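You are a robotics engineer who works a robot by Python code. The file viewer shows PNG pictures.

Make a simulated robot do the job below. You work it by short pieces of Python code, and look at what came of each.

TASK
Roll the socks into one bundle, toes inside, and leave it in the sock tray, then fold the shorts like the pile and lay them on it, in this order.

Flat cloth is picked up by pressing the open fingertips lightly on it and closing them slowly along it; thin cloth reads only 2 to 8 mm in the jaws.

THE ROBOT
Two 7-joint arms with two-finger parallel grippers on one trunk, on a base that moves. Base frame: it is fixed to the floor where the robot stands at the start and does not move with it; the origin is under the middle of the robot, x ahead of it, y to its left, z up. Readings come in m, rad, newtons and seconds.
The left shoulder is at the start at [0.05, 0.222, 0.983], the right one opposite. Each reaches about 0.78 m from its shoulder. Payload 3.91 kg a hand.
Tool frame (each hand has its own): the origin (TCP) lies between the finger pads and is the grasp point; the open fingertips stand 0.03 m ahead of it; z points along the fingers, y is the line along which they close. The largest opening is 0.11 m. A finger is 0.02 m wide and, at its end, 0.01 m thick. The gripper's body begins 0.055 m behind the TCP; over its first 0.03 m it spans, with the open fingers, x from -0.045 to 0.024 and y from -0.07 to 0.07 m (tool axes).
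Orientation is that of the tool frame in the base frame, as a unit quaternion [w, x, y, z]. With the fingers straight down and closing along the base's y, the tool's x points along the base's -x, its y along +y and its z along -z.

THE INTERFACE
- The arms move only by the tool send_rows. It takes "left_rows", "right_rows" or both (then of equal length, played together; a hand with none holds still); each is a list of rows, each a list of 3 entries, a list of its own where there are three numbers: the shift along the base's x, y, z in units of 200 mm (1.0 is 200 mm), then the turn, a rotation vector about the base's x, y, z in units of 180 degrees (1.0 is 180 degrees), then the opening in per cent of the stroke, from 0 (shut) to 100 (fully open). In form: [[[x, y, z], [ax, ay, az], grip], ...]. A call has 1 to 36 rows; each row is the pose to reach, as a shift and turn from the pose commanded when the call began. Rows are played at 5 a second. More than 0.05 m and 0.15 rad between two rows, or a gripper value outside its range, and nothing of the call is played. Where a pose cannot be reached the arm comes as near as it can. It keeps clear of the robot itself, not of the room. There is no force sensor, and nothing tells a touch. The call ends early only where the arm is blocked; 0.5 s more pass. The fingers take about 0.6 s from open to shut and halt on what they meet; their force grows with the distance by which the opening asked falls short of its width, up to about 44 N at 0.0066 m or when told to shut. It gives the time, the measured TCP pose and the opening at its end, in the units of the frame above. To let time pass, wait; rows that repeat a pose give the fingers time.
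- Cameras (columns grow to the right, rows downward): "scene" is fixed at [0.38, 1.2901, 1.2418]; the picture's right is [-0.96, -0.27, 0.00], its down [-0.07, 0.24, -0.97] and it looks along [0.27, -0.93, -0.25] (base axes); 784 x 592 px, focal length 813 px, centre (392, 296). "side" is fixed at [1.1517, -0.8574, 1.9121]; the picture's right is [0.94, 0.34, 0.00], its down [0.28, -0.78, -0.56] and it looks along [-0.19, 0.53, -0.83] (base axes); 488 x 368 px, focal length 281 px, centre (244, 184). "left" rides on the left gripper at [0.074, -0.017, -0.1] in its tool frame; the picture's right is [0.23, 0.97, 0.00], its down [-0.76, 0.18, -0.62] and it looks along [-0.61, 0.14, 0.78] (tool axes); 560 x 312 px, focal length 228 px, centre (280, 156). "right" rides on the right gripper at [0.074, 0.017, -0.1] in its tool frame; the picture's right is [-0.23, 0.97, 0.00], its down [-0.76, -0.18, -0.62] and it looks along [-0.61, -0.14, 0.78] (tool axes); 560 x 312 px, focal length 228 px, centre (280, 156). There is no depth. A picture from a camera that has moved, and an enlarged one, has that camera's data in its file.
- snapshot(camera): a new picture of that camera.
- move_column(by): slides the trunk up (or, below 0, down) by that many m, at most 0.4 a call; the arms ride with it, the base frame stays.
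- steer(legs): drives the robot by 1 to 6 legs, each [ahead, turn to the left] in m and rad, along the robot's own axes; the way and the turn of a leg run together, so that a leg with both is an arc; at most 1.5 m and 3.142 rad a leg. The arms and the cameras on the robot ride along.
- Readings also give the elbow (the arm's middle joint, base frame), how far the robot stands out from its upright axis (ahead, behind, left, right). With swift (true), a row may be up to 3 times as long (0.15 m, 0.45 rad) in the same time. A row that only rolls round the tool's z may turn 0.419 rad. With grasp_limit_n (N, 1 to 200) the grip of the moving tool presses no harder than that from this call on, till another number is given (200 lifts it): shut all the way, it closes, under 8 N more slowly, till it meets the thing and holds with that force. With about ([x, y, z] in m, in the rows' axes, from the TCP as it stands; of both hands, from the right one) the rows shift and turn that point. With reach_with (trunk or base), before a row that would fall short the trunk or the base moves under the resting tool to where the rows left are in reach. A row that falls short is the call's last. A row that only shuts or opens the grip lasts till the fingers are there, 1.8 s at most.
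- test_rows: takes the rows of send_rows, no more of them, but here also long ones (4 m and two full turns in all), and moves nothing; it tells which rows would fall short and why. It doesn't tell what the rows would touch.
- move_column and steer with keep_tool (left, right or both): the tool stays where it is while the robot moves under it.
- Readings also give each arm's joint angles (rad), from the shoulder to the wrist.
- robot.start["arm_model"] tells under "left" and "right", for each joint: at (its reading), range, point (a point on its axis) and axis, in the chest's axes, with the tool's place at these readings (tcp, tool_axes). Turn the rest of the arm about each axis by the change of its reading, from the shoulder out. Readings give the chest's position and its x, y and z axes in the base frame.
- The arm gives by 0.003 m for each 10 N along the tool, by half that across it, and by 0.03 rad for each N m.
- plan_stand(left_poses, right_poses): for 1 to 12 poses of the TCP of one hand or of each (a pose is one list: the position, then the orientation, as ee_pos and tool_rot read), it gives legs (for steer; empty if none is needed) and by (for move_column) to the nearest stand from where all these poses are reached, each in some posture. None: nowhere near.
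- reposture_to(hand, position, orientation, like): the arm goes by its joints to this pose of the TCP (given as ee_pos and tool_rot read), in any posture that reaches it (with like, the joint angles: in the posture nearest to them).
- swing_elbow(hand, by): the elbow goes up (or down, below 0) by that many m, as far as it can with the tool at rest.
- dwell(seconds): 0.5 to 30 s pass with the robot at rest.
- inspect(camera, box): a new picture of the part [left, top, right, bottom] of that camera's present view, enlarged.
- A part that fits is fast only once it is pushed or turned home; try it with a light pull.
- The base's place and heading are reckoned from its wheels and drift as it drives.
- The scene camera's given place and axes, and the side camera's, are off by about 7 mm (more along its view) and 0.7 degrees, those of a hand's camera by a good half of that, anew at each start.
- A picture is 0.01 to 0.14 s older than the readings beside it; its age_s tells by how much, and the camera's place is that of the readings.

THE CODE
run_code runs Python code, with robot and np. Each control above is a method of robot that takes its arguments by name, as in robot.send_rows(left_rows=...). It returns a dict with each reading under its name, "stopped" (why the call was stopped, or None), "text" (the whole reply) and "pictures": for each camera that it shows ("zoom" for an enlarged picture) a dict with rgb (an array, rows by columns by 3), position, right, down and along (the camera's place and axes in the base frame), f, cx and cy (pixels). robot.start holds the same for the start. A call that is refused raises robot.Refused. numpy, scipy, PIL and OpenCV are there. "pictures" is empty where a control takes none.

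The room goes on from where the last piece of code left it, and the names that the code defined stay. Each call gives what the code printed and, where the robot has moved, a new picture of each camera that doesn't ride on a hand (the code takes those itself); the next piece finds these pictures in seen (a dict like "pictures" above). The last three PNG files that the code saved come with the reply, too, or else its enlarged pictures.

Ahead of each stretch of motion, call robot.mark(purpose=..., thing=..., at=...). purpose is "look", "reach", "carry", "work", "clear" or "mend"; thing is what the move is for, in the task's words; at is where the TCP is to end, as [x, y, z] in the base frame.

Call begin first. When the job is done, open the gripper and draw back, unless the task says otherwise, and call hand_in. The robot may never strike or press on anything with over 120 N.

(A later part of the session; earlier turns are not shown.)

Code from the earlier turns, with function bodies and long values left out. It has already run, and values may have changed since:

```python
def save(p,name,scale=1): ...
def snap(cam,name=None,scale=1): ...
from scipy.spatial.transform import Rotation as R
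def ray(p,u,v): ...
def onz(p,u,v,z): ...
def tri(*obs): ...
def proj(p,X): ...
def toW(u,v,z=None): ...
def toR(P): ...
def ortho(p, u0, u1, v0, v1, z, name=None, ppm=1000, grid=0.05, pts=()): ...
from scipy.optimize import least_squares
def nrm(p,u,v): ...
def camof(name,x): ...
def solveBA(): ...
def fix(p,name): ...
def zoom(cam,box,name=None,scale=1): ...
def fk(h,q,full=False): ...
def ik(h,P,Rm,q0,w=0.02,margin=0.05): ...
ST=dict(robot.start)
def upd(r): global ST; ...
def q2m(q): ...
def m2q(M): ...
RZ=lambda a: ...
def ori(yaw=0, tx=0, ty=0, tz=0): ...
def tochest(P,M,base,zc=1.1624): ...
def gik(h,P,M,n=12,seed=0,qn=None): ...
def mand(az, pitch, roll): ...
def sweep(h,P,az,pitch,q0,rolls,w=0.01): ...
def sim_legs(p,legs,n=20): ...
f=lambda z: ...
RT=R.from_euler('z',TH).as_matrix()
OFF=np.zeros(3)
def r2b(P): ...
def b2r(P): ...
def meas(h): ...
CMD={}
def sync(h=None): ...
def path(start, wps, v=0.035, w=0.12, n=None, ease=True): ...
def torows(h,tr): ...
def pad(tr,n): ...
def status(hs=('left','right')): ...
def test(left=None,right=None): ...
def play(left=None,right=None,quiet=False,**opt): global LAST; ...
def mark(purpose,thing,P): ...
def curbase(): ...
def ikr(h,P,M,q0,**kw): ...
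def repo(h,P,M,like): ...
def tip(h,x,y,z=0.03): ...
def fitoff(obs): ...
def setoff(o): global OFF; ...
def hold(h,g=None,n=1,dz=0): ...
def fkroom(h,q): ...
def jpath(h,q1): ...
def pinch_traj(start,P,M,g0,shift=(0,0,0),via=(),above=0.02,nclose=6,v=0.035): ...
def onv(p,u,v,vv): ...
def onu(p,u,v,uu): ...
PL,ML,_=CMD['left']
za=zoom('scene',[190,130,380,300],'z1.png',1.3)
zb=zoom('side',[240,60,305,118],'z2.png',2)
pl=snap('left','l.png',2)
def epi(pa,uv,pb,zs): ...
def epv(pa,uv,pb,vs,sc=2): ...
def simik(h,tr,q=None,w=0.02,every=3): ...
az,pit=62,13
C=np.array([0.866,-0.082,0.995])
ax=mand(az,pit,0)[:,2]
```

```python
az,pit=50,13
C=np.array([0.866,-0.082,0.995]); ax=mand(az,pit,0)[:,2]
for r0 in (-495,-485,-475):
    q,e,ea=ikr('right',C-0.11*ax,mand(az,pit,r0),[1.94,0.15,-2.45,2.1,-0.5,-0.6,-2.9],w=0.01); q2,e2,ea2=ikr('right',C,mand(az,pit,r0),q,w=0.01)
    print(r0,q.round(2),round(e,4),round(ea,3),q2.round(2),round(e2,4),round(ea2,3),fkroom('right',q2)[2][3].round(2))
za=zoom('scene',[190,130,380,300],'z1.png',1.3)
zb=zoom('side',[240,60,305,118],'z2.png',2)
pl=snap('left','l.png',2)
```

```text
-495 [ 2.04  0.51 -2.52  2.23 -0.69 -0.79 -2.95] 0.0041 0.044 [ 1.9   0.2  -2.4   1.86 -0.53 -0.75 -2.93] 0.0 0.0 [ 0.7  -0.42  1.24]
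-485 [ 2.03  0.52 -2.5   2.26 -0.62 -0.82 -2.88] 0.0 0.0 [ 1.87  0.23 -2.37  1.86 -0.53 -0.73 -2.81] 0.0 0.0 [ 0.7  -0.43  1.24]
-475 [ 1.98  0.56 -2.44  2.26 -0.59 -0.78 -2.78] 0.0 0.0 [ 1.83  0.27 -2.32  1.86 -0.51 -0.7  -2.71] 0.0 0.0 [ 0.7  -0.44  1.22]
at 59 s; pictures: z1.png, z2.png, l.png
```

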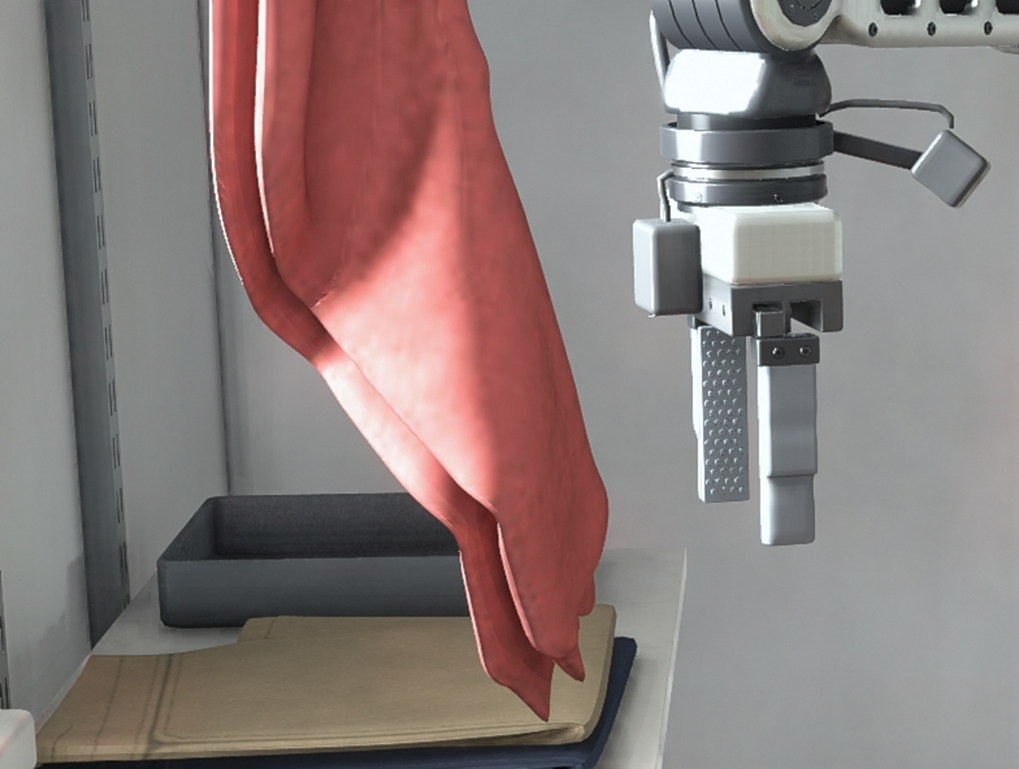

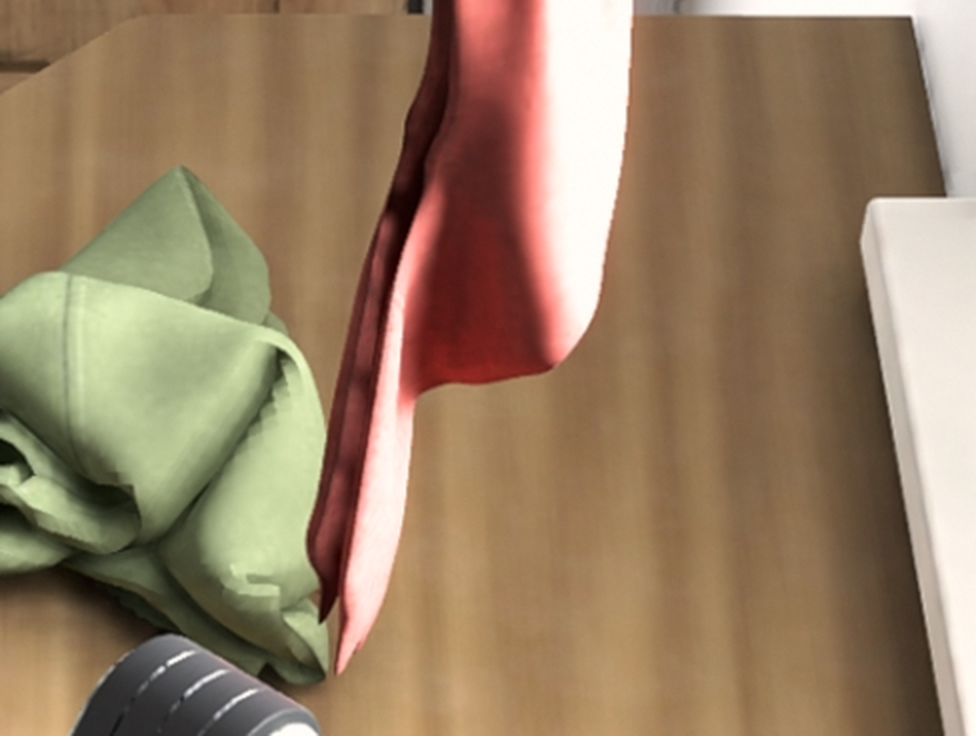

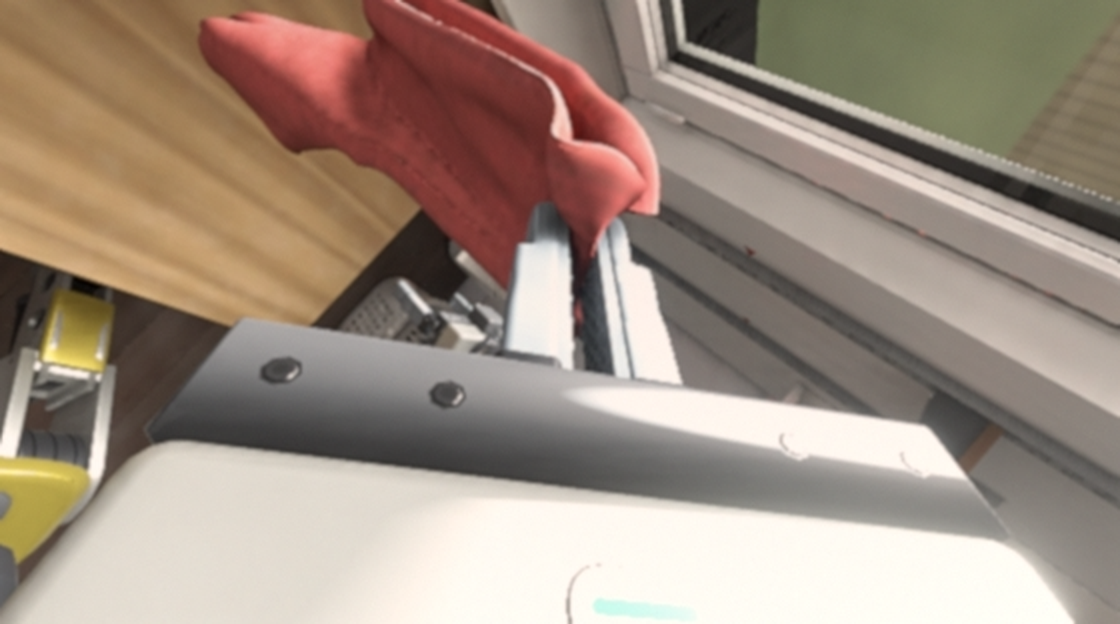

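```python
az,pit=50,13
C=np.array([0.866,-0.082,1.002]); ax=mand(az,pit,0)[:,2]
Ppre=C-0.12*ax; Mpre=mand(az,pit,-484)
qpre,e,ea=ikr('right',Ppre,Mpre,[2.0,0.5,-2.45,2.2,-0.6,-0.8,-2.85],w=0.01); print(Ppre,qpre.round(2),e,ea)
jpath('right',qpre)
```

```text
[ 0.79084244 -0.17156929  1.02899413] [ 2.06  0.56 -2.5   2.3  -0.61 -0.8  -2.88] 7.414620593126694e-07 1.5301099315028698e-06
0.0 tip [ 0.8  -0.41  0.95] wrist [ 0.8  -0.41  1.17] elbow [ 0.59 -0.61  1.16]
0.12 tip [ 0.84 -0.41  0.95] wrist [ 0.79 -0.38  1.16] elbow [ 0.61 -0.6   1.17]
0.25 tip [ 0.88 -0.4   0.96] wrist [ 0.77 -0.35  1.14] elbow [ 0.62 -0.59  1.18]
0.38 tip [ 0.91 -0.37  0.98] wrist [ 0.76 -0.33  1.13] elbow [ 0.63 -0.58  1.19]
0.5 tip [ 0.93 -0.33  1.  ] wrist [ 0.74 -0.32  1.12] elbow [ 0.64 -0.57  1.2 ]
0.62 tip [ 0.93 -0.28  1.03] wrist [ 0.72 -0.31  1.1 ] elbow [ 0.64 -0.56  1.22]
0.75 tip [ 0.9  -0.23  1.04] wrist [ 0.71 -0.3   1.09] elbow [ 0.65 -0.55  1.24]
0.88 tip [ 0.86 -0.18  1.04] wrist [ 0.69 -0.31  1.08] elbow [ 0.65 -0.53  1.25]
1.0 tip [ 0.81 -0.15  1.02] wrist [ 0.67 -0.31  1.07] elbow [ 0.65 -0.52  1.27]
at 59 s; pictures: none, as the robot has not moved
```

```python
Ppre=C-0.135*ax; Mpre=mand(az,pit,-481)
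qpre,e,ea=ikr('right',Ppre,Mpre,[2.0,0.55,-2.45,2.3,-0.6,-0.8,-2.85],w=0.01); print(Ppre,qpre.round(2),e,ea)
mark('reach','sock toes',C)
repo('right',Ppre,Mpre,qpre)
pr=snap('right','r.png',2)
za=zoom('scene',[200,130,450,320],'z1.png',1.3)
```

```text
[ 0.78144774 -0.18276545  1.03236839] [ 2.06  0.63 -2.51  2.35 -0.62 -0.78 -2.87] 7.493938476488448e-07 2.1693874347973137e-06
right P [ 0.7809 -0.1819  1.0331] err [-0.5  0.8  0.7] ang 0.2 grip 0.0897 q [ 2.06  0.63 -2.5   2.35 -0.62 -0.77 -2.88]
t 63.1 chest [ 0.371 -0.149  1.163]
at 64 s; pictures: scene, side, r.png, z1.png
```

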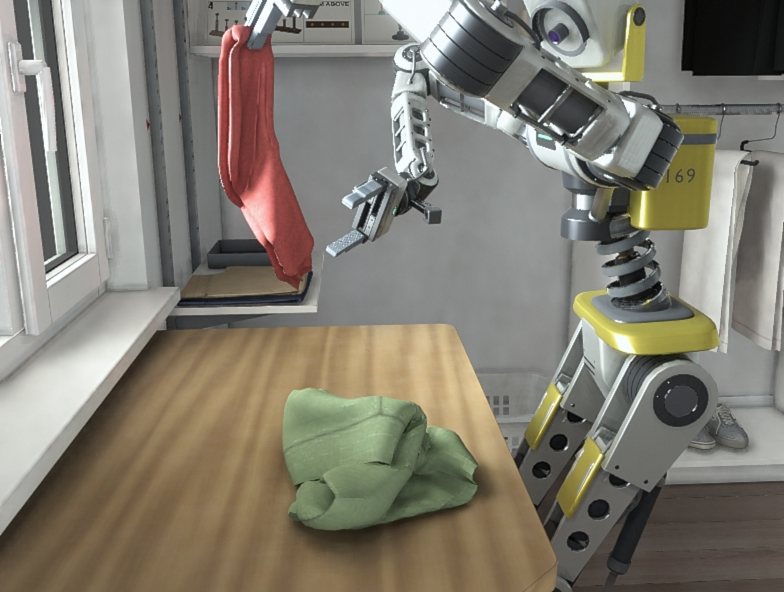

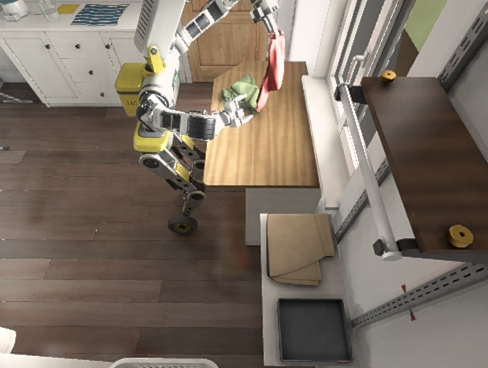

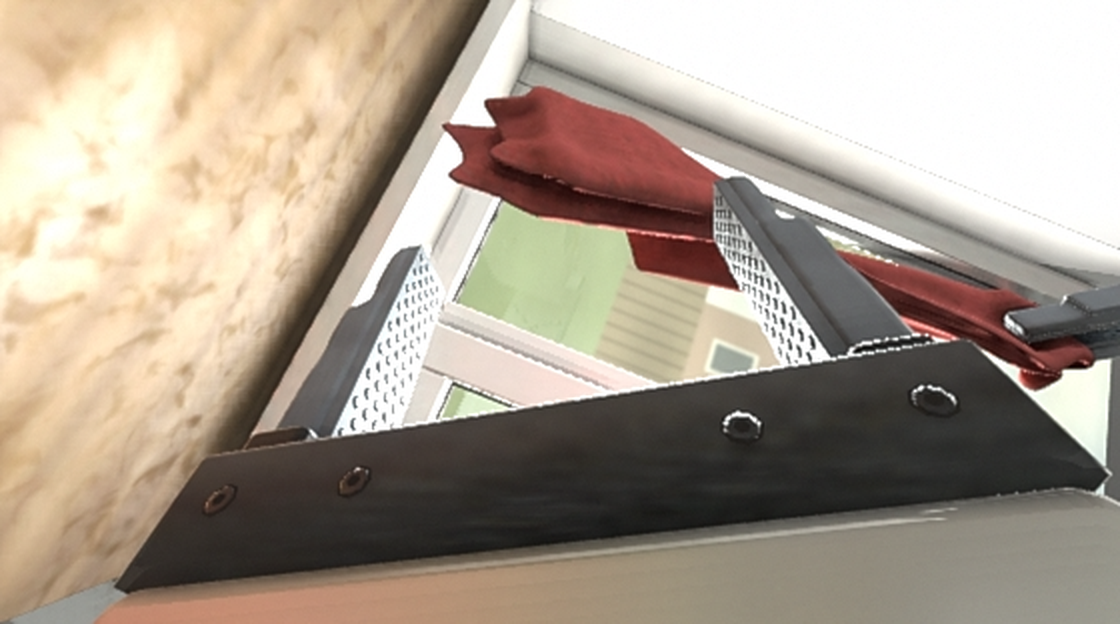

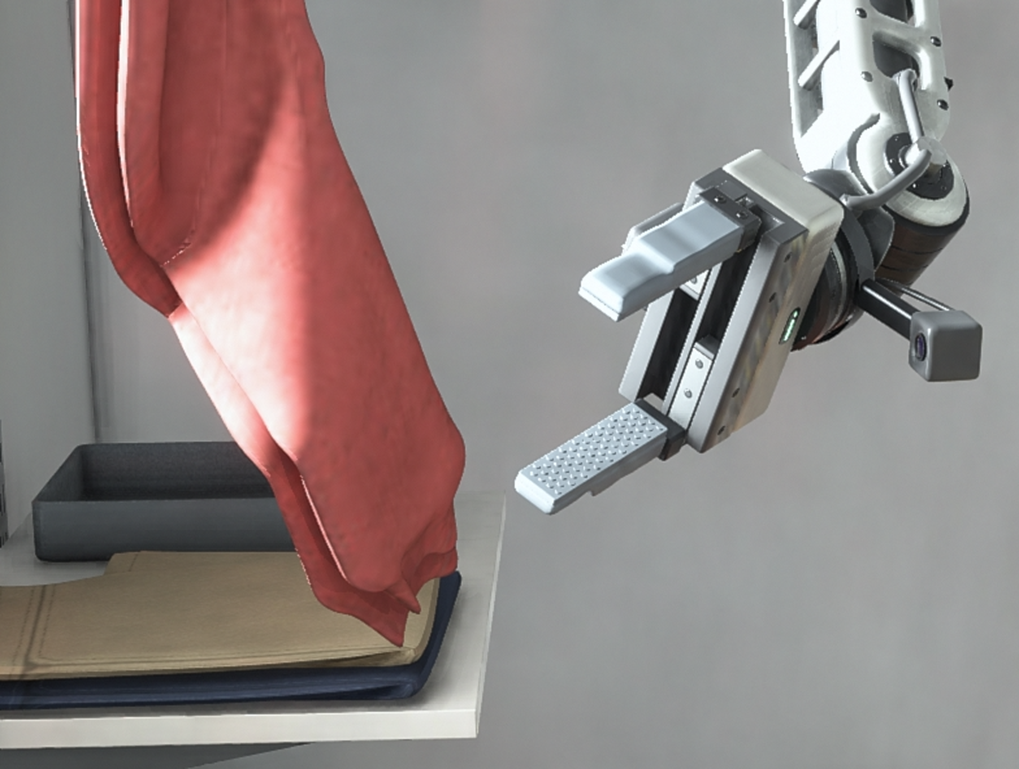

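```python
HC={}
def camtool(p,h,st):
    M=q2m(st[h+'_tool_rot']); P=np.array(st[h+'_ee_pos'])
    return dict(p,position=M.T@(np.array(p['position'])-P),right=M.T@p['right'],down=M.T@p['down'],along=M.T@p['along'])
def calhand(h,p,obs):
    ct=camtool(p,h,ST)
    def f(x):
        Rm=R.from_rotvec(x[3:]).as_matrix(); c=dict(ct,position=ct['position']+x[:3],right=Rm@ct['right'],down=Rm@ct['down'],along=Rm@ct['along'])
        return np.r_[np.concatenate([(proj(c,X)-np.array(uv)/2)/1.0 for X,uv in obs]),x[:3]/0.004,x[3:]/0.005]
    s=least_squares(f,np.zeros(6)); HC[h]=s.x; print(h,s.x.round(4),np.abs(s.fun[:-6]).max().round(2))
calhand('right',pr,[((.01,-.055,.03),(390,252)),((-.01,-.055,.03),(418,297)),((.01,.055,.03),(750,173)),((-.01,.055,.03),(749,232)),((.01,-.045,.03),(418,246)),((-.01,-.045,.03),(445,293)),((.01,.045,.03),(714,183)),((-.01,.045,.03),(713,240))])
pl=snap('left')
calhand('left',pl,[((-.01,-.055,.03),(401,234)),((.01,-.055,.03),(400,174)),((-.01,.055,.03),(718,288)),((.01,.055,.03),(744,245))])
def fixh(p,h):
    M=q2m(ST[h+'_tool_rot']); x=HC[h]; Rm=M@R.from_rotvec(x[3:]).as_matrix()@M.T; q=dict(p)
    q['position']=np.array(p['position'])+M@x[:3]+RT@OFF
    for a in ('right','down','along'): q[a]=Rm@np.array(p[a])
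    return q
def hsnap(h,name=None,scale=2): return fixh(snap(h,name,scale),h)
prf=fixh(pr,'right')
Mc=mand(az,pit,0)
for n,a,b in [('A outer horn',(403,646),(444,125)),('B outer horn',(419,613),(486,101)),('B inner horn',(456,570),(491,152)),('B inner shoulder',(464,458),(590,187))]:
    X,e=tri((za,a[0]/1.3,a[1]/1.3),(prf,b[0]/2,b[1]/2)); X=toR(X); print(n,X.round(3),e,'up,side(+s),axial',(Mc.T@(X-C)).round(3))
```

```text
right [-0.0026 -0.0014  0.0043 -0.0001 -0.0016  0.0013] 1.2
left [-0.0021 -0.0039 -0.0003 -0.0031 -0.0009  0.0077] 2.23
A outer horn [ 0.865 -0.1    0.946] [0.0015, 0.0015] up,side(+s),axial [-0.058  0.011 -0.001]
B outer horn [ 0.858 -0.084  0.962] [0.0012, 0.0012] up,side(+s),axial [-0.041 -0.005  0.002]
B inner horn [ 0.846 -0.113  0.974] [0.0046, 0.0046] up,side(+s),axial [-0.035  0.005 -0.029]
B inner shoulder [ 0.842 -0.114  1.019] [0.0065, 0.0065] up,side(+s),axial [ 0.007  0.002 -0.043]
at 64 s; pictures: none, as the robot has not moved
```

```python
C=np.array([0.866,-0.082,1.002])+Mc@np.array([-0.004,0.003,-0.003]); print(C)
ins=path(CMD['right'],[(C,mand(az,pit,-492),0.09)])
for tot in (330,420,480,510):
    rows=ins+[(C,mand(az,pit,-492+a),0) for a in np.linspace(0,tot,29)[1:]]
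    print(tot,len(rows),end=' '); test(right=rows)
```

```text
[ 0.86584081 -0.08685689  0.99877737]
330 34 right hand would fall short: row 23, 24, 25, 26, 27, 28, 29, 30, 31, 32, 33, 34 (row 23: joint 3, 7 at its end (1 is at the shoulder); short by 0.001 m and 2.426 rad; another posture of the arm reaches the last pose; with reach_with the robot looks for a place from which the rows are in reach)
420 34 right hand would fall short: row 19, 20, 21, 22, 23, 24, 25, 26, 27, 28, 29 (row 19: joint 3, 7 at its end (1 is at the shoulder); short by 0.003 m and 2.513 rad; another posture of the arm reaches the last pose; with reach_with the robot looks for a place from which the rows are in reach)
480 34 right hand would fall short: row 18, 19, 20, 21, 22, 23, 24, 25, 26 (row 18: joint 3, 7 at its end (1 is at the shoulder); short by 0.001 m and 2.339 rad; another posture of the arm reaches the last pose; with reach_with the robot looks for a place from which the rows are in reach)
510 34 right hand would fall short: row 17, 18, 19, 20, 21, 22, 23, 24, 25 (row 17: joint 3, 7 at its end (1 is at the shoulder); short by 0.002 m and 2.409 rad; another posture of the arm reaches the last pose; with reach_with the robot looks for a place from which the rows are in reach)
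at 64 s; pictures: scene, side
```

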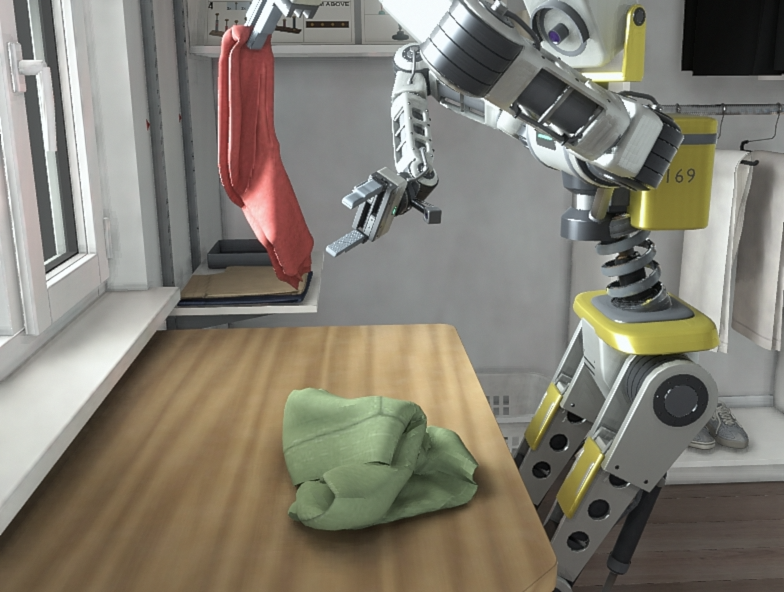

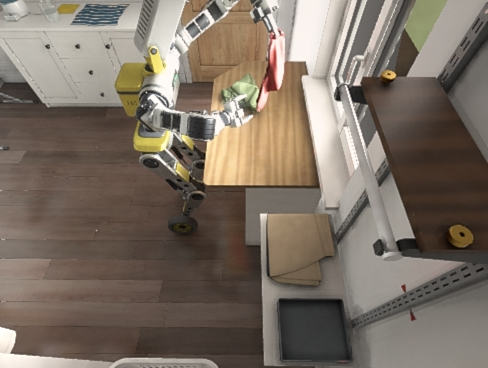

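```python
def torows(h,tr):
    P0,M0,_=CMD[h]; out=[]; prev=np.zeros(3)
    for P,M,g in tr:
        dp=RT@(np.asarray(P)-P0)/0.2; rv=RT@R.from_matrix(M@M0.T).as_rotvec()/np.pi
        n_=np.linalg.norm(rv)
        if np.linalg.norm(prev)>0.6:
            a=rv/n_ if n_>1e-6 else prev/np.linalg.norm(prev)
            rv=min((rv+2*k_*a for k_ in range(-2,3)),key=lambda c:np.linalg.norm(c-prev))
        prev=rv
        out.append([[float(a) for a in dp],[float(a) for a in rv],float(np.clip(g/0.11*100,0,100))])
    return out
Mi=mand(az,pit,-492)
ins=path(CMD['right'],[(C,Mi,0.09)],v=0.028)+[(C,Mi,g) for g in (0.072,0.054,0.036,0.02,0.008,0)]
r=test(right=ins)
if 'every row' in r['text']:
    mark('reach','sock toes',C)
    play(right=ins)
    pr=hsnap('right','r.png')
    za=zoom('scene',[190,130,400,310],'z1.png',1.3)
    zb=zoom('side',[235,55,305,118],'z2.png',2)
```

```text
every row is in reach
right P [ 0.8649 -0.0868  0.999 ] err [-0.9  0.   0.2] ang 0.2 grip 0.0037 q [ 1.9   0.24 -2.39  1.88 -0.53 -0.73 -2.91]
t 72.3 chest [ 0.371 -0.149  1.163]
at 72 s; pictures: scene, side, r.png, z1.png, z2.png
```

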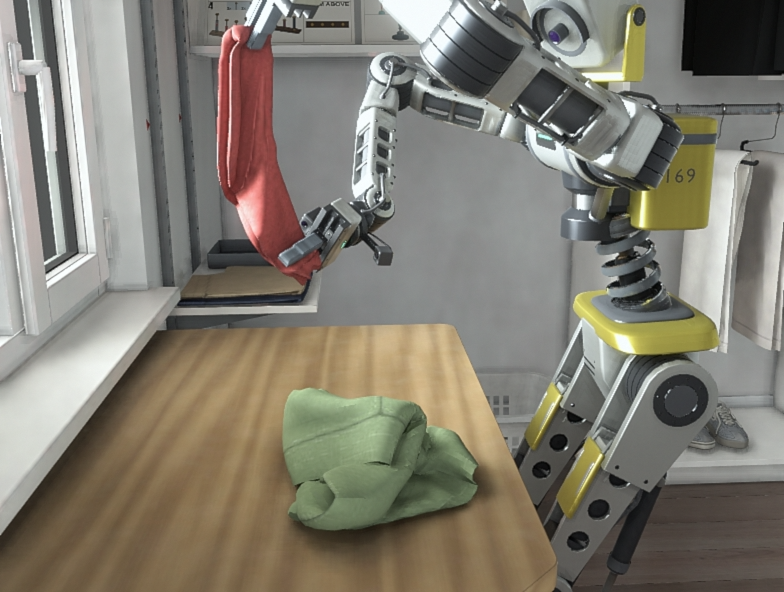

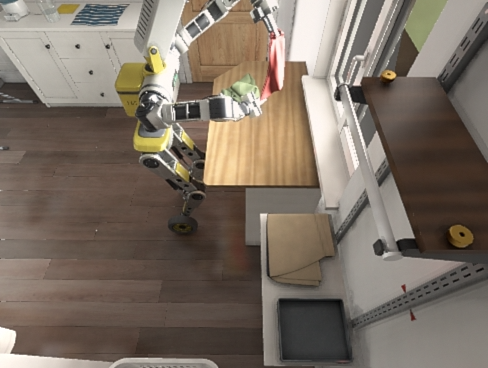

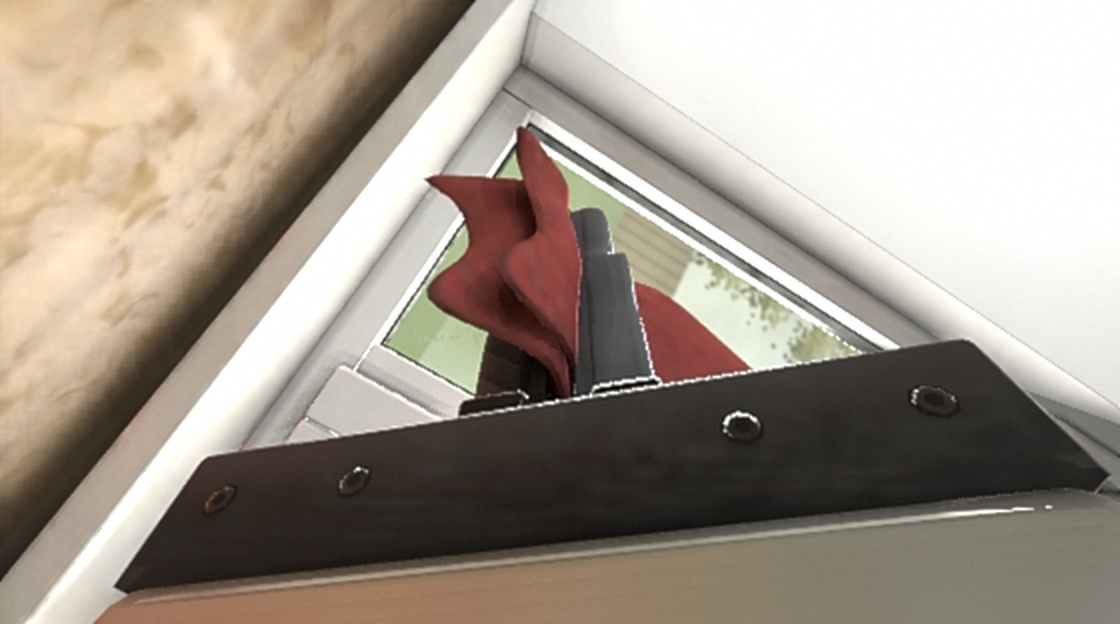

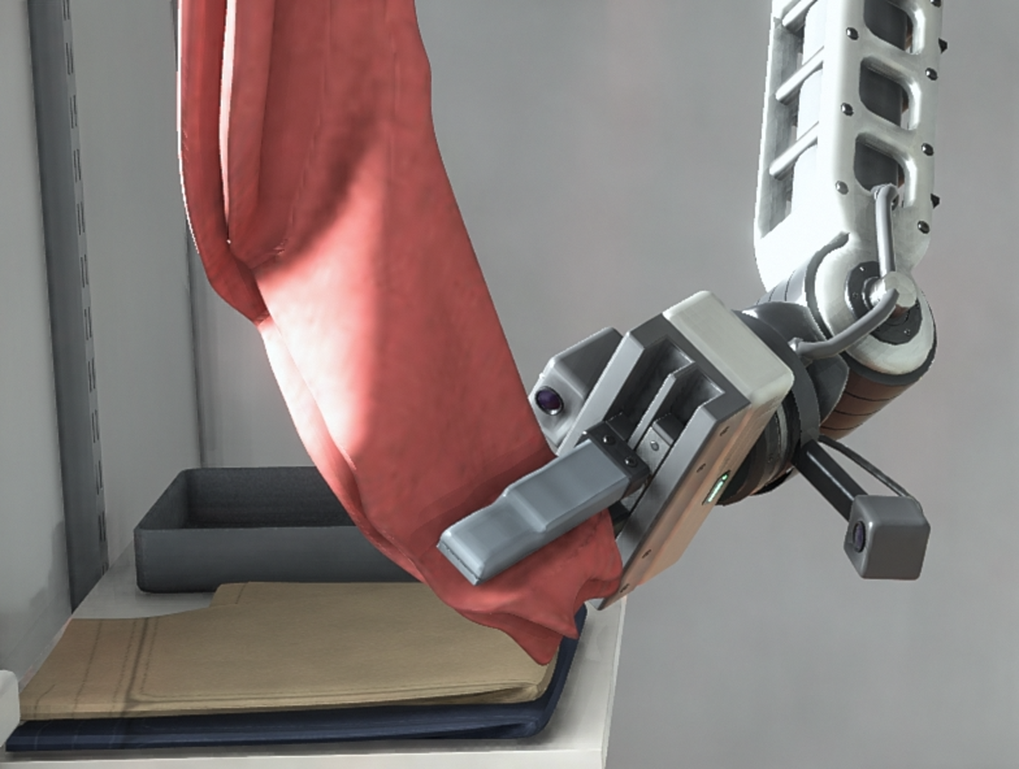

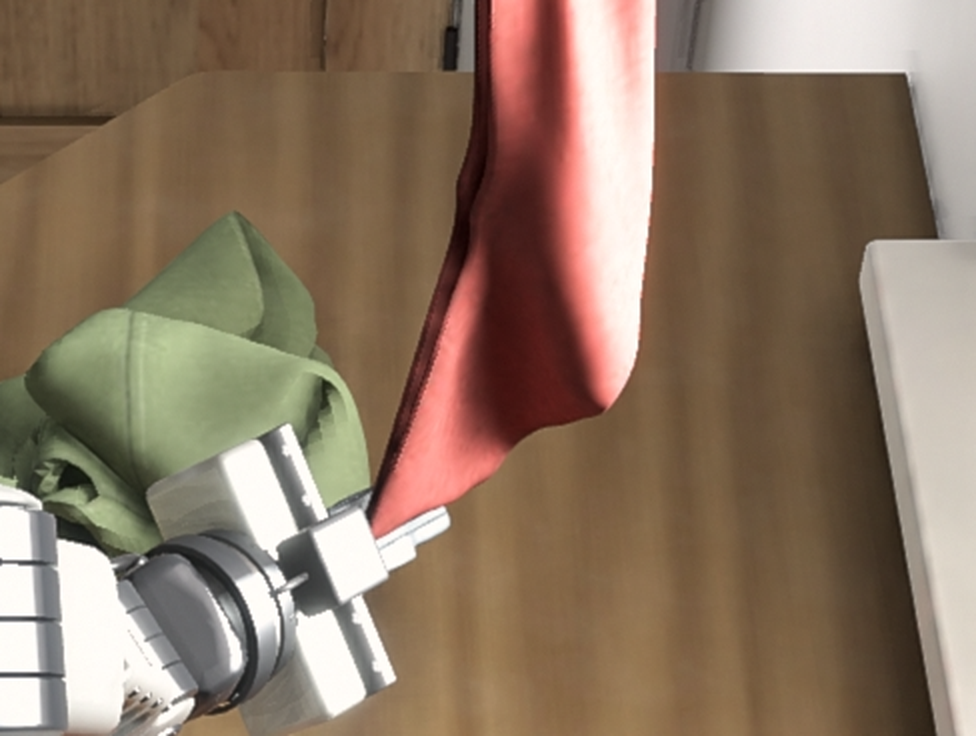

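```python
for tot in (330,420,480,510):
    rows=[(C,mand(az,pit,-492+a),0) for a in np.linspace(0,tot,31)[1:]]
    print(tot,end=' '); test(right=rows)
PL,ML,_=CMD['left']; Fl=PL+0.03*ML[:,2]; print('left tips in mandrel frame',(Mc.T@(Fl-C)).round(4))
```

```text
330 every row is in reach
420 every row is in reach
480 Traceback (most recent call last):
  File "code45", line 4, in <module>
    print(tot,end=' '); test(right=rows)
                        ~~~~^^^^^^^^^^^^
  File "code18", line 50, in test
    r=robot.test_rows(**kw); print(r['text']); return r
Refused: 2.2788474732635065 is not a number from -2.22222 to 2.22222
at 72 s; pictures: scene, side
```

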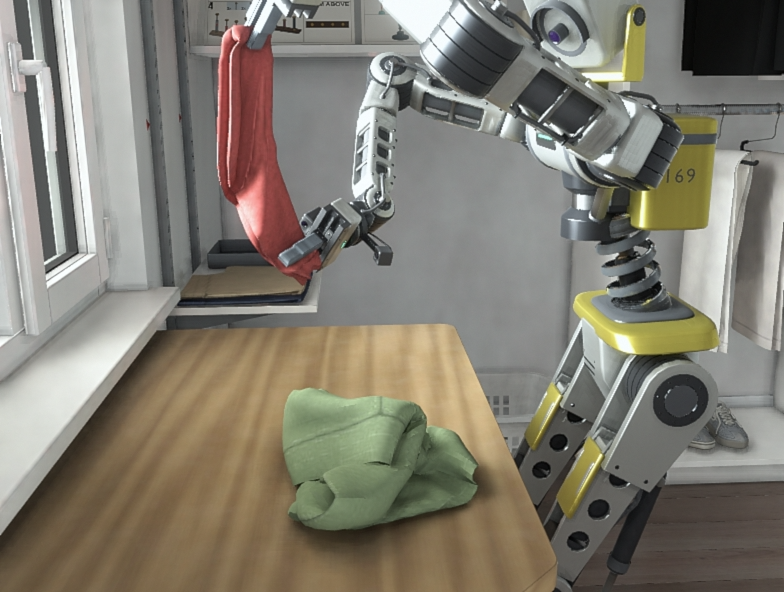

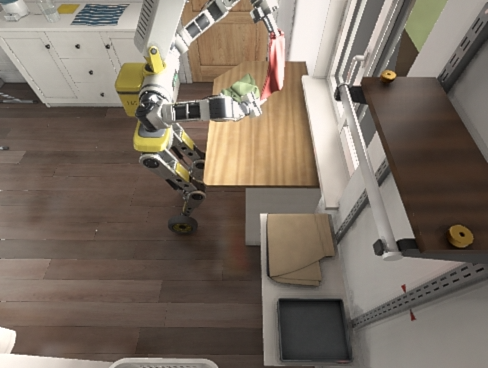

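```python
PL,ML,_=CMD['left']; Fl=PL+0.03*ML[:,2]; f0=Mc.T@(Fl-C); print(f0.round(4))
def leftat(D,psi,axial,M,side=0.02):
    # fingertips at distance D from the mandrel, swung psi deg toward the robot's side
    p=np.radians(psi); loc=np.array([D*np.cos(p)+side*np.sin(p),-D*np.sin(p)+side*np.cos(p),axial])
    return (C+Mc@loc-0.03*M[:,2],M,0)
phis=np.array([56,68,83,98,113,128,143,158,173,188,203,214,220])
Dphi=lambda f:np.interp(f,[48,90,200,220],[f0[0],0.296,0.254,0.245])
tR=[(C,mand(az,pit,-540+f),0) for f in phis]
tL=[leftat(Dphi(f),0,np.interp(f,[48,220],[f0[2],-0.013]),ML,side=f0[1]) for f in phis]
mark('work','socks: roll from the toes',C)
play(left=tL,right=tR)
pr=hsnap('right','r.png')
za=zoom('scene',[170,100,410,310],'z1.png',1.3)
zb=zoom('side',[235,55,305,118],'z2.png',2)
```

```text
[ 0.3022  0.0225 -0.02  ]
left P [ 0.8965 -0.0532  1.2628] err [0.4 1.4 0.1] ang 0.2 grip 0.0071 q [ 1.9   0.64 -1.22  1.51  1.69 -1.4  -1.37]
right P [ 0.8659 -0.0865  1.0001] err [0.  0.3 1.3] ang 0.2 grip 0.0036 q [ 1.09  0.51 -1.43  1.88  0.11 -0.51 -1.36]
t 75.3 chest [ 0.371 -0.149  1.163]
at 76 s; pictures: scene, side, r.png, z1.png, z2.png
```

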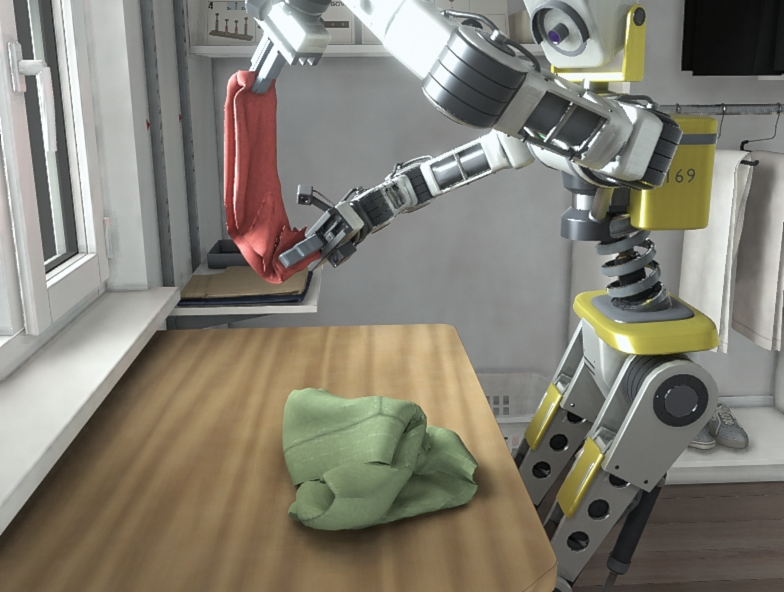

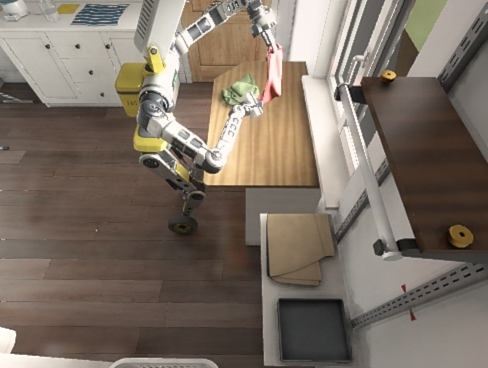

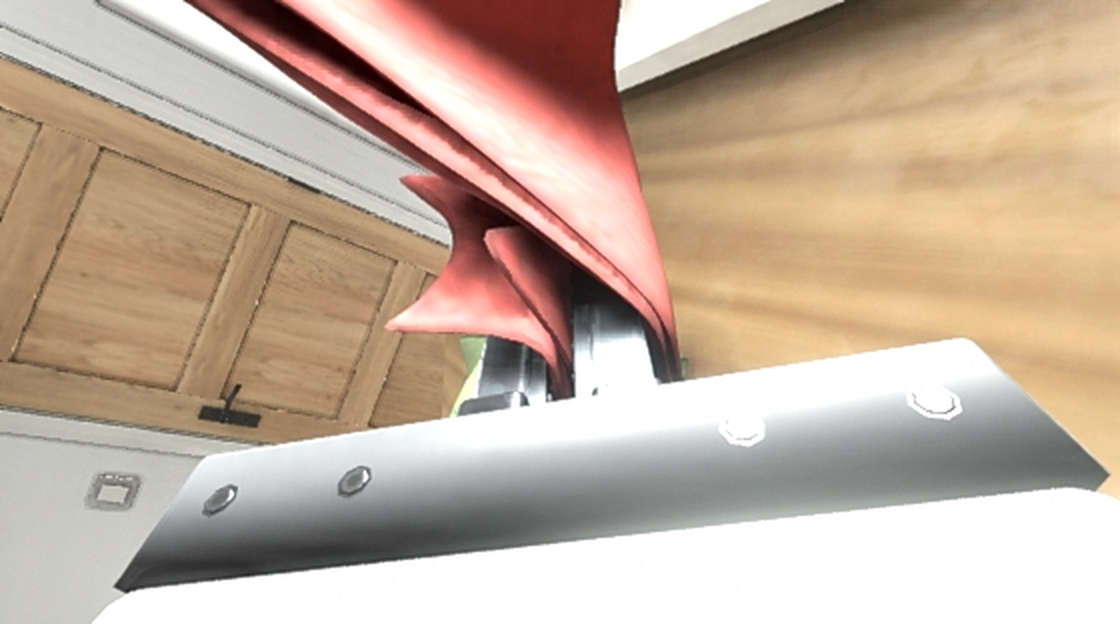

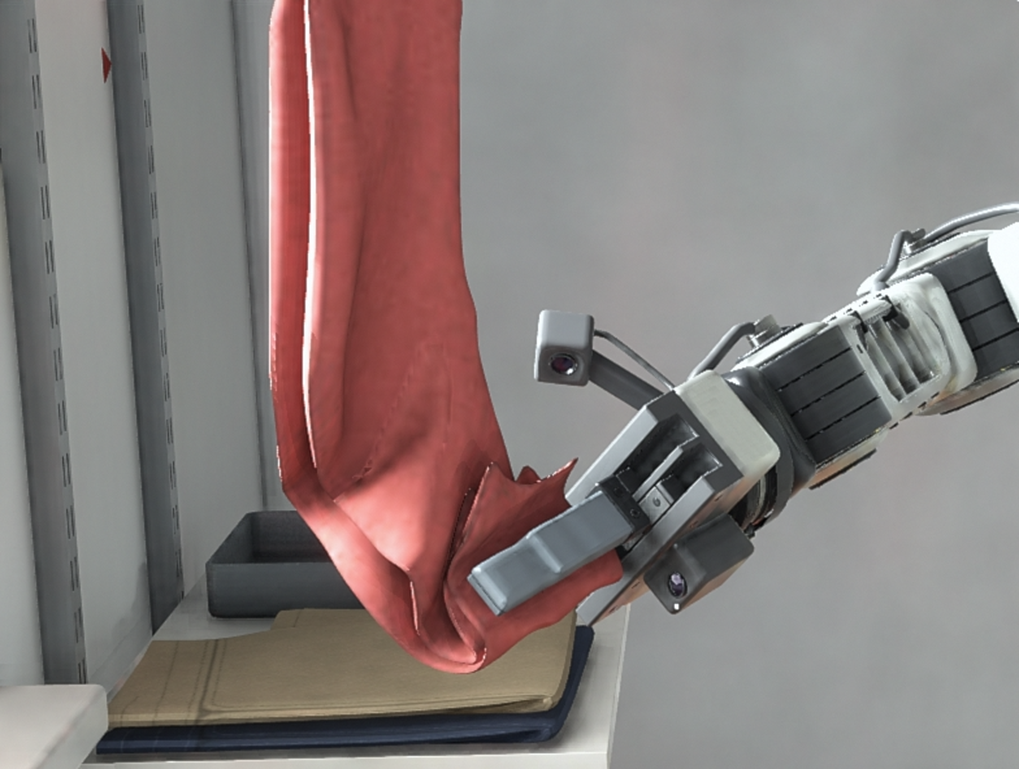

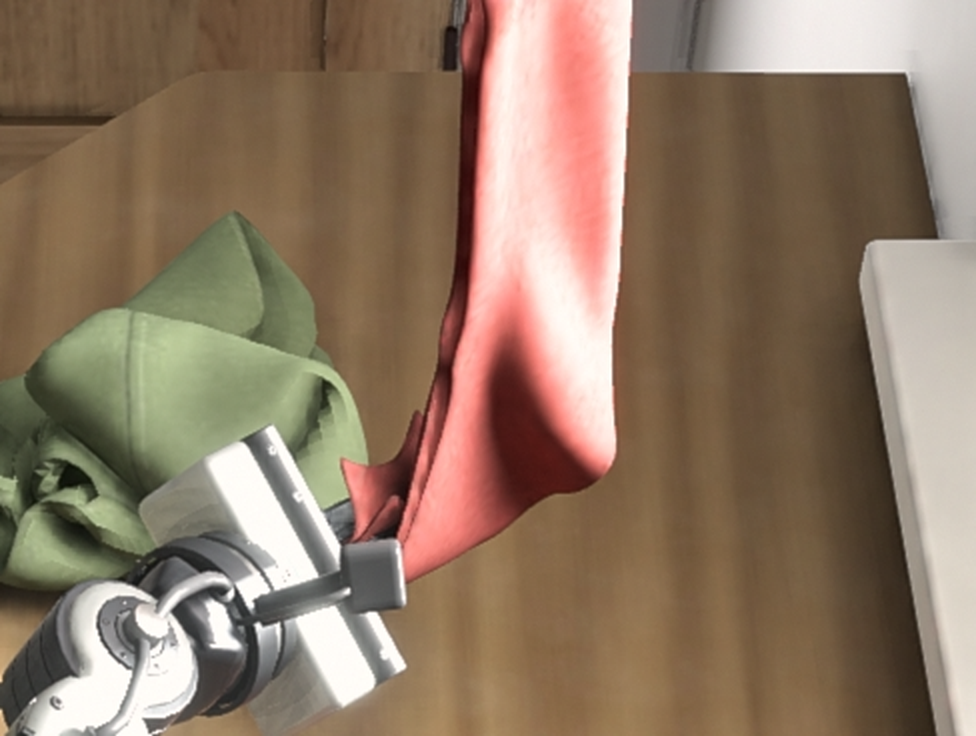

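```python
def edge3d(pa,ptsa,sa,pb,polyb,sb):
    polyb=np.array(polyb,float)/sb; tt=np.linspace(0,len(polyb)-1,200)
    PB=np.stack([np.interp(tt,np.arange(len(polyb)),polyb[:,i]) for i in (0,1)],1)
    for a in ptsa:
        best=min((tri((pa,a[0]/sa,a[1]/sa),(pb,*b)) for b in PB),key=lambda t:t[1][0])
        print(a,(Mc.T@(toR(best[0])-C)).round(3),best[1][0])
edge3d(za,[(460,50),(462,250),(477,330),(495,420),(510,475)],1.3,zb,[(465,30),(458,250),(443,335),(425,420),(405,500),(398,540)],2)
edge3d(za,[(272,300),(283,488),(350,580),(420,660)],1.3,zb,[(630,50),(615,350),(615,460),(585,488),(545,495),(480,545),(410,580)],2)
```

```text
(460, 50) [ 0.198  0.024 -0.041] 0.0
(462, 250) [ 0.126  0.022 -0.019] 0.0001
(477, 330) [ 0.093  0.023 -0.019] 0.0
(495, 420) [ 0.056  0.022 -0.018] 0.0
(510, 475) [ 0.031  0.022 -0.019] 0.0
(272, 300) [0.13  0.048 0.059] 0.0002
(283, 488) [0.051 0.068 0.057] 0.0001
(350, 580) [0.014 0.044 0.055] 0.0
(420, 660) [-0.02  0.02  0.05] 0.0
at 76 s; pictures: none, as the robot has not moved
```

```python
phis=np.array([228,240,255,270,285,300,315,330,345,360,374,384])
tR=[(C,mand(az,pit,-540+f),0) for f in phis]
tL=[]
for f in phis:
    t=(f-220)/164; psi=25*t
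    tL.append(leftat(0.245-0.088*t,psi,np.interp(t,[0,0.35,0.7,1],[-0.013,-0.036,-0.032,-0.018]),ori(-135+3*t,-42-10*t),side=0.0225+0.005*t))
r=test(left=tL,right=tR)
if 'every row' in r['text']:
    play(left=tL,right=tR)
    pr=hsnap('right','r.png')
    za=zoom('scene',[190,130,410,310],'z1.png',1.3)
    zb=zoom('side',[235,55,305,118],'z2.png',2)
```

```text
every row is in reach
left P [ 0.8292 -0.0313  1.171 ] err [ 1.6  0.1 -0.3] ang 0.2 grip 0.007 q [ 1.68  1.01 -1.23  2.13  1.45 -1.08 -1.07]
right P [ 0.8671 -0.0871  0.9982] err [ 1.2 -0.2 -0.6] ang 0.2 grip 0.0036 q [ 0.38  0.03 -0.53  1.88  0.57 -0.87  0.15]
t 78.7 chest [ 0.37  -0.148  1.164]
at 79 s; pictures: scene, side, r.png, z1.png, z2.png
```

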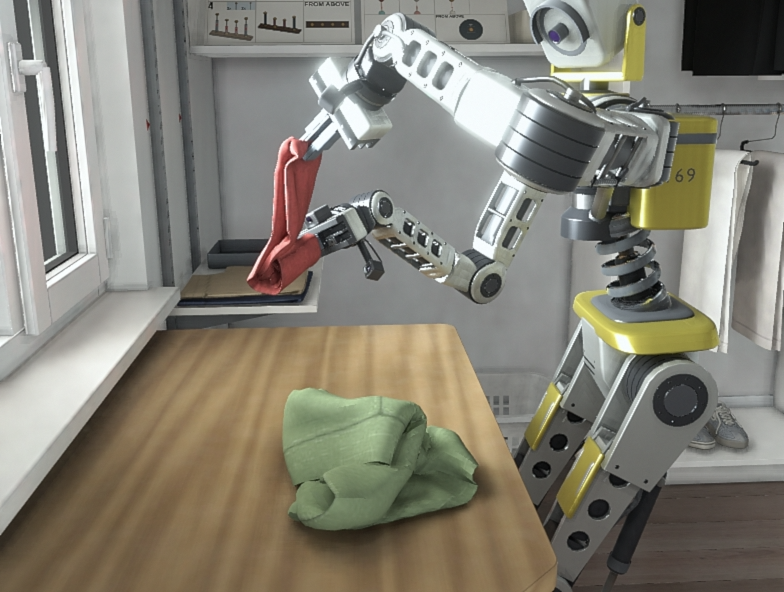

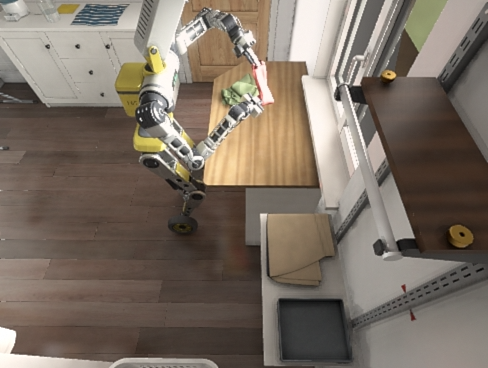

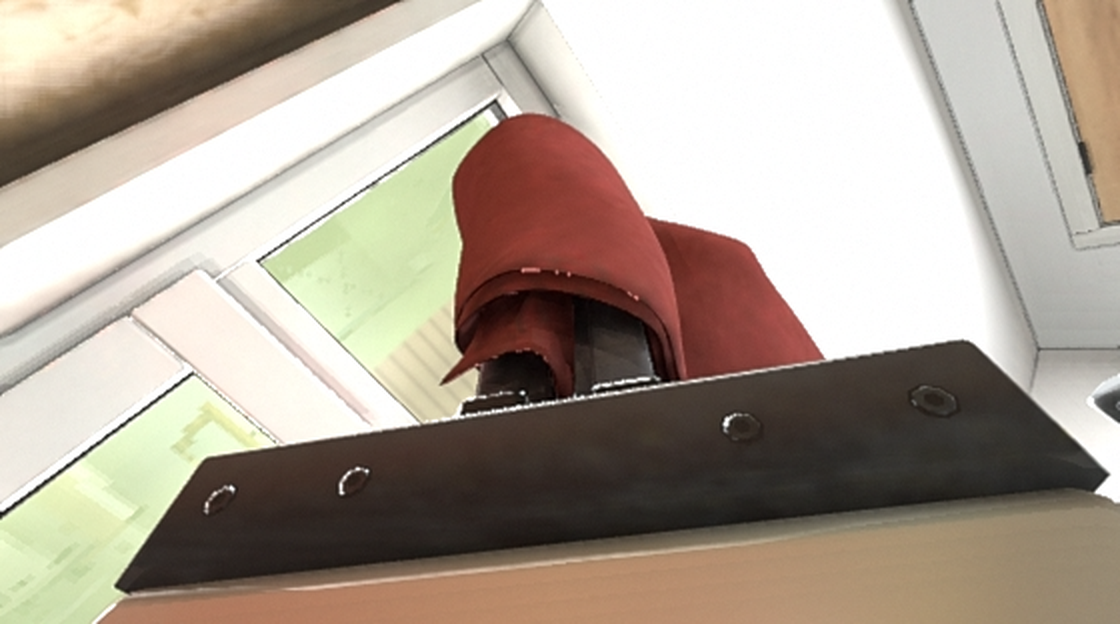

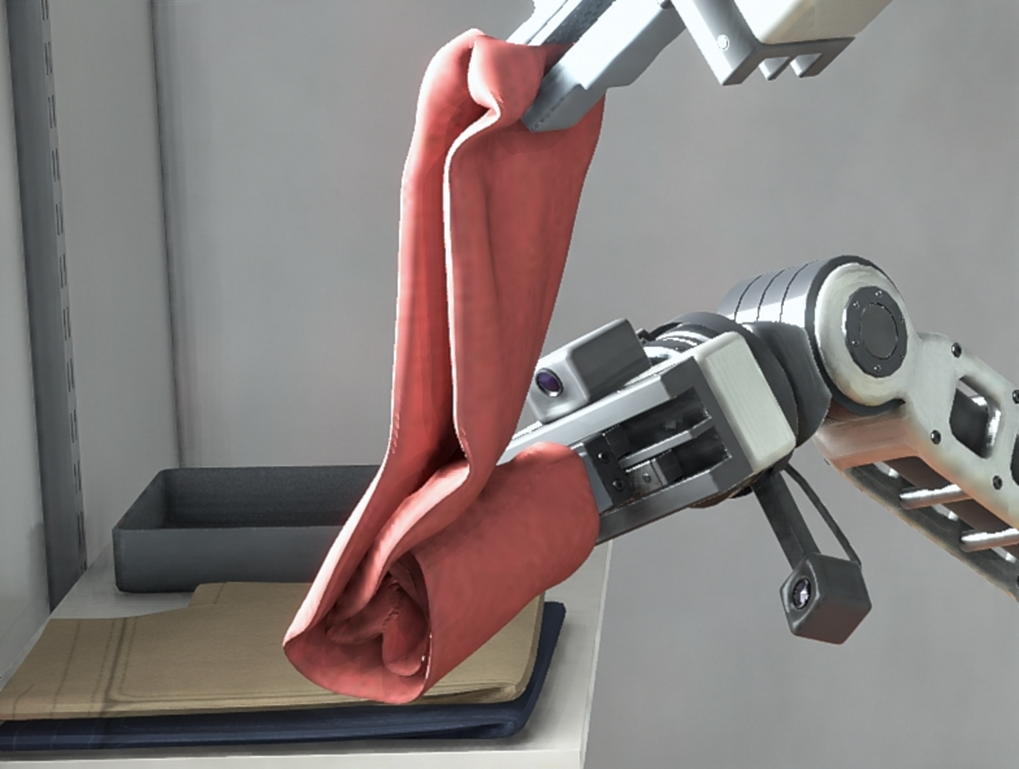

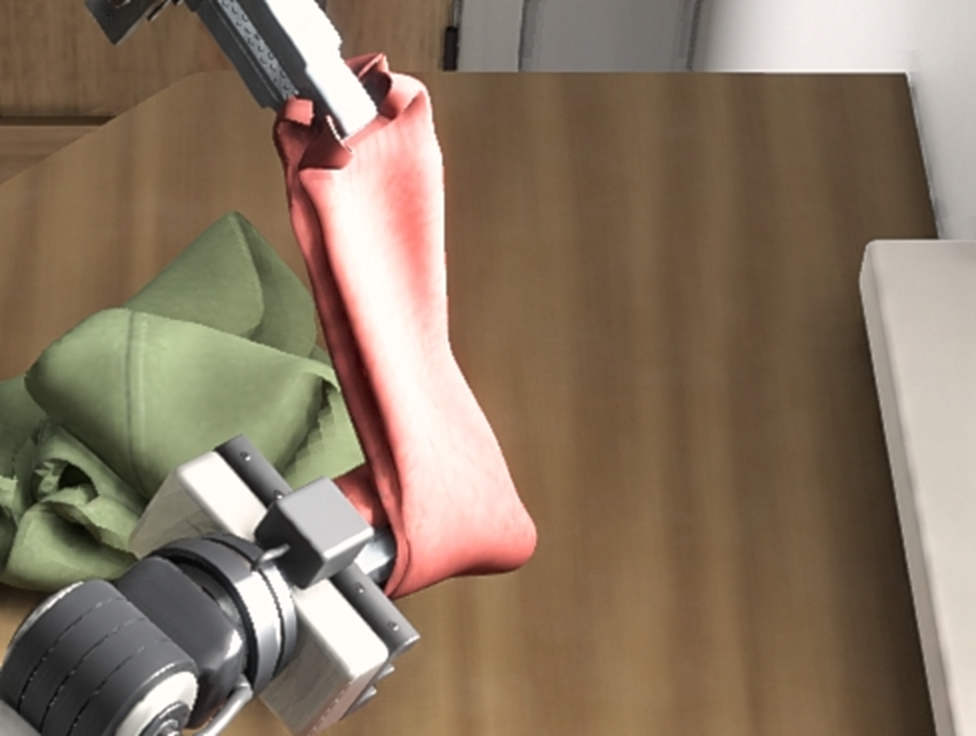

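```python
phis=np.array([390,400,412,424,436,448,458,464])
tR=[(C,mand(az,pit,-540+f),0) for f in phis]
tL=[]
for f in phis:
    t=(f-384)/80; psi=25+42*t
    tL.append(leftat(0.157-0.060*t,psi,np.interp(t,[0,1],[-0.018,0.006]),ori(-132+2*t,-52-18*t,4*t),side=0.0275+0.002*t))
r=test(left=tL,right=tR)
if 'every row' in r['text']:
    play(left=tL,right=tR)
    pr=hsnap('right','r.png')
    za=zoom('scene',[220,160,410,310],'z1.png',1.3)
    zb=zoom('side',[230,65,290,115],'z2.png',2)
```

```text
every row is in reach
left P [ 0.7968 -0.0044  1.0711] err [0.3 0.3 0. ] ang 0.2 grip 0.0068 q [ 1.22  1.32 -1.32  2.47  0.52 -0.63 -0.58]
right P [ 0.8668 -0.0864  0.998 ] err [ 0.9  0.4 -0.8] ang 0.3 grip 0.0036 q [ 0.31 -0.1  -0.43  1.88  0.56 -0.94  1.4 ]
t 80.8 chest [ 0.37  -0.148  1.164]
at 81 s; pictures: scene, side, r.png, z1.png, z2.png
```

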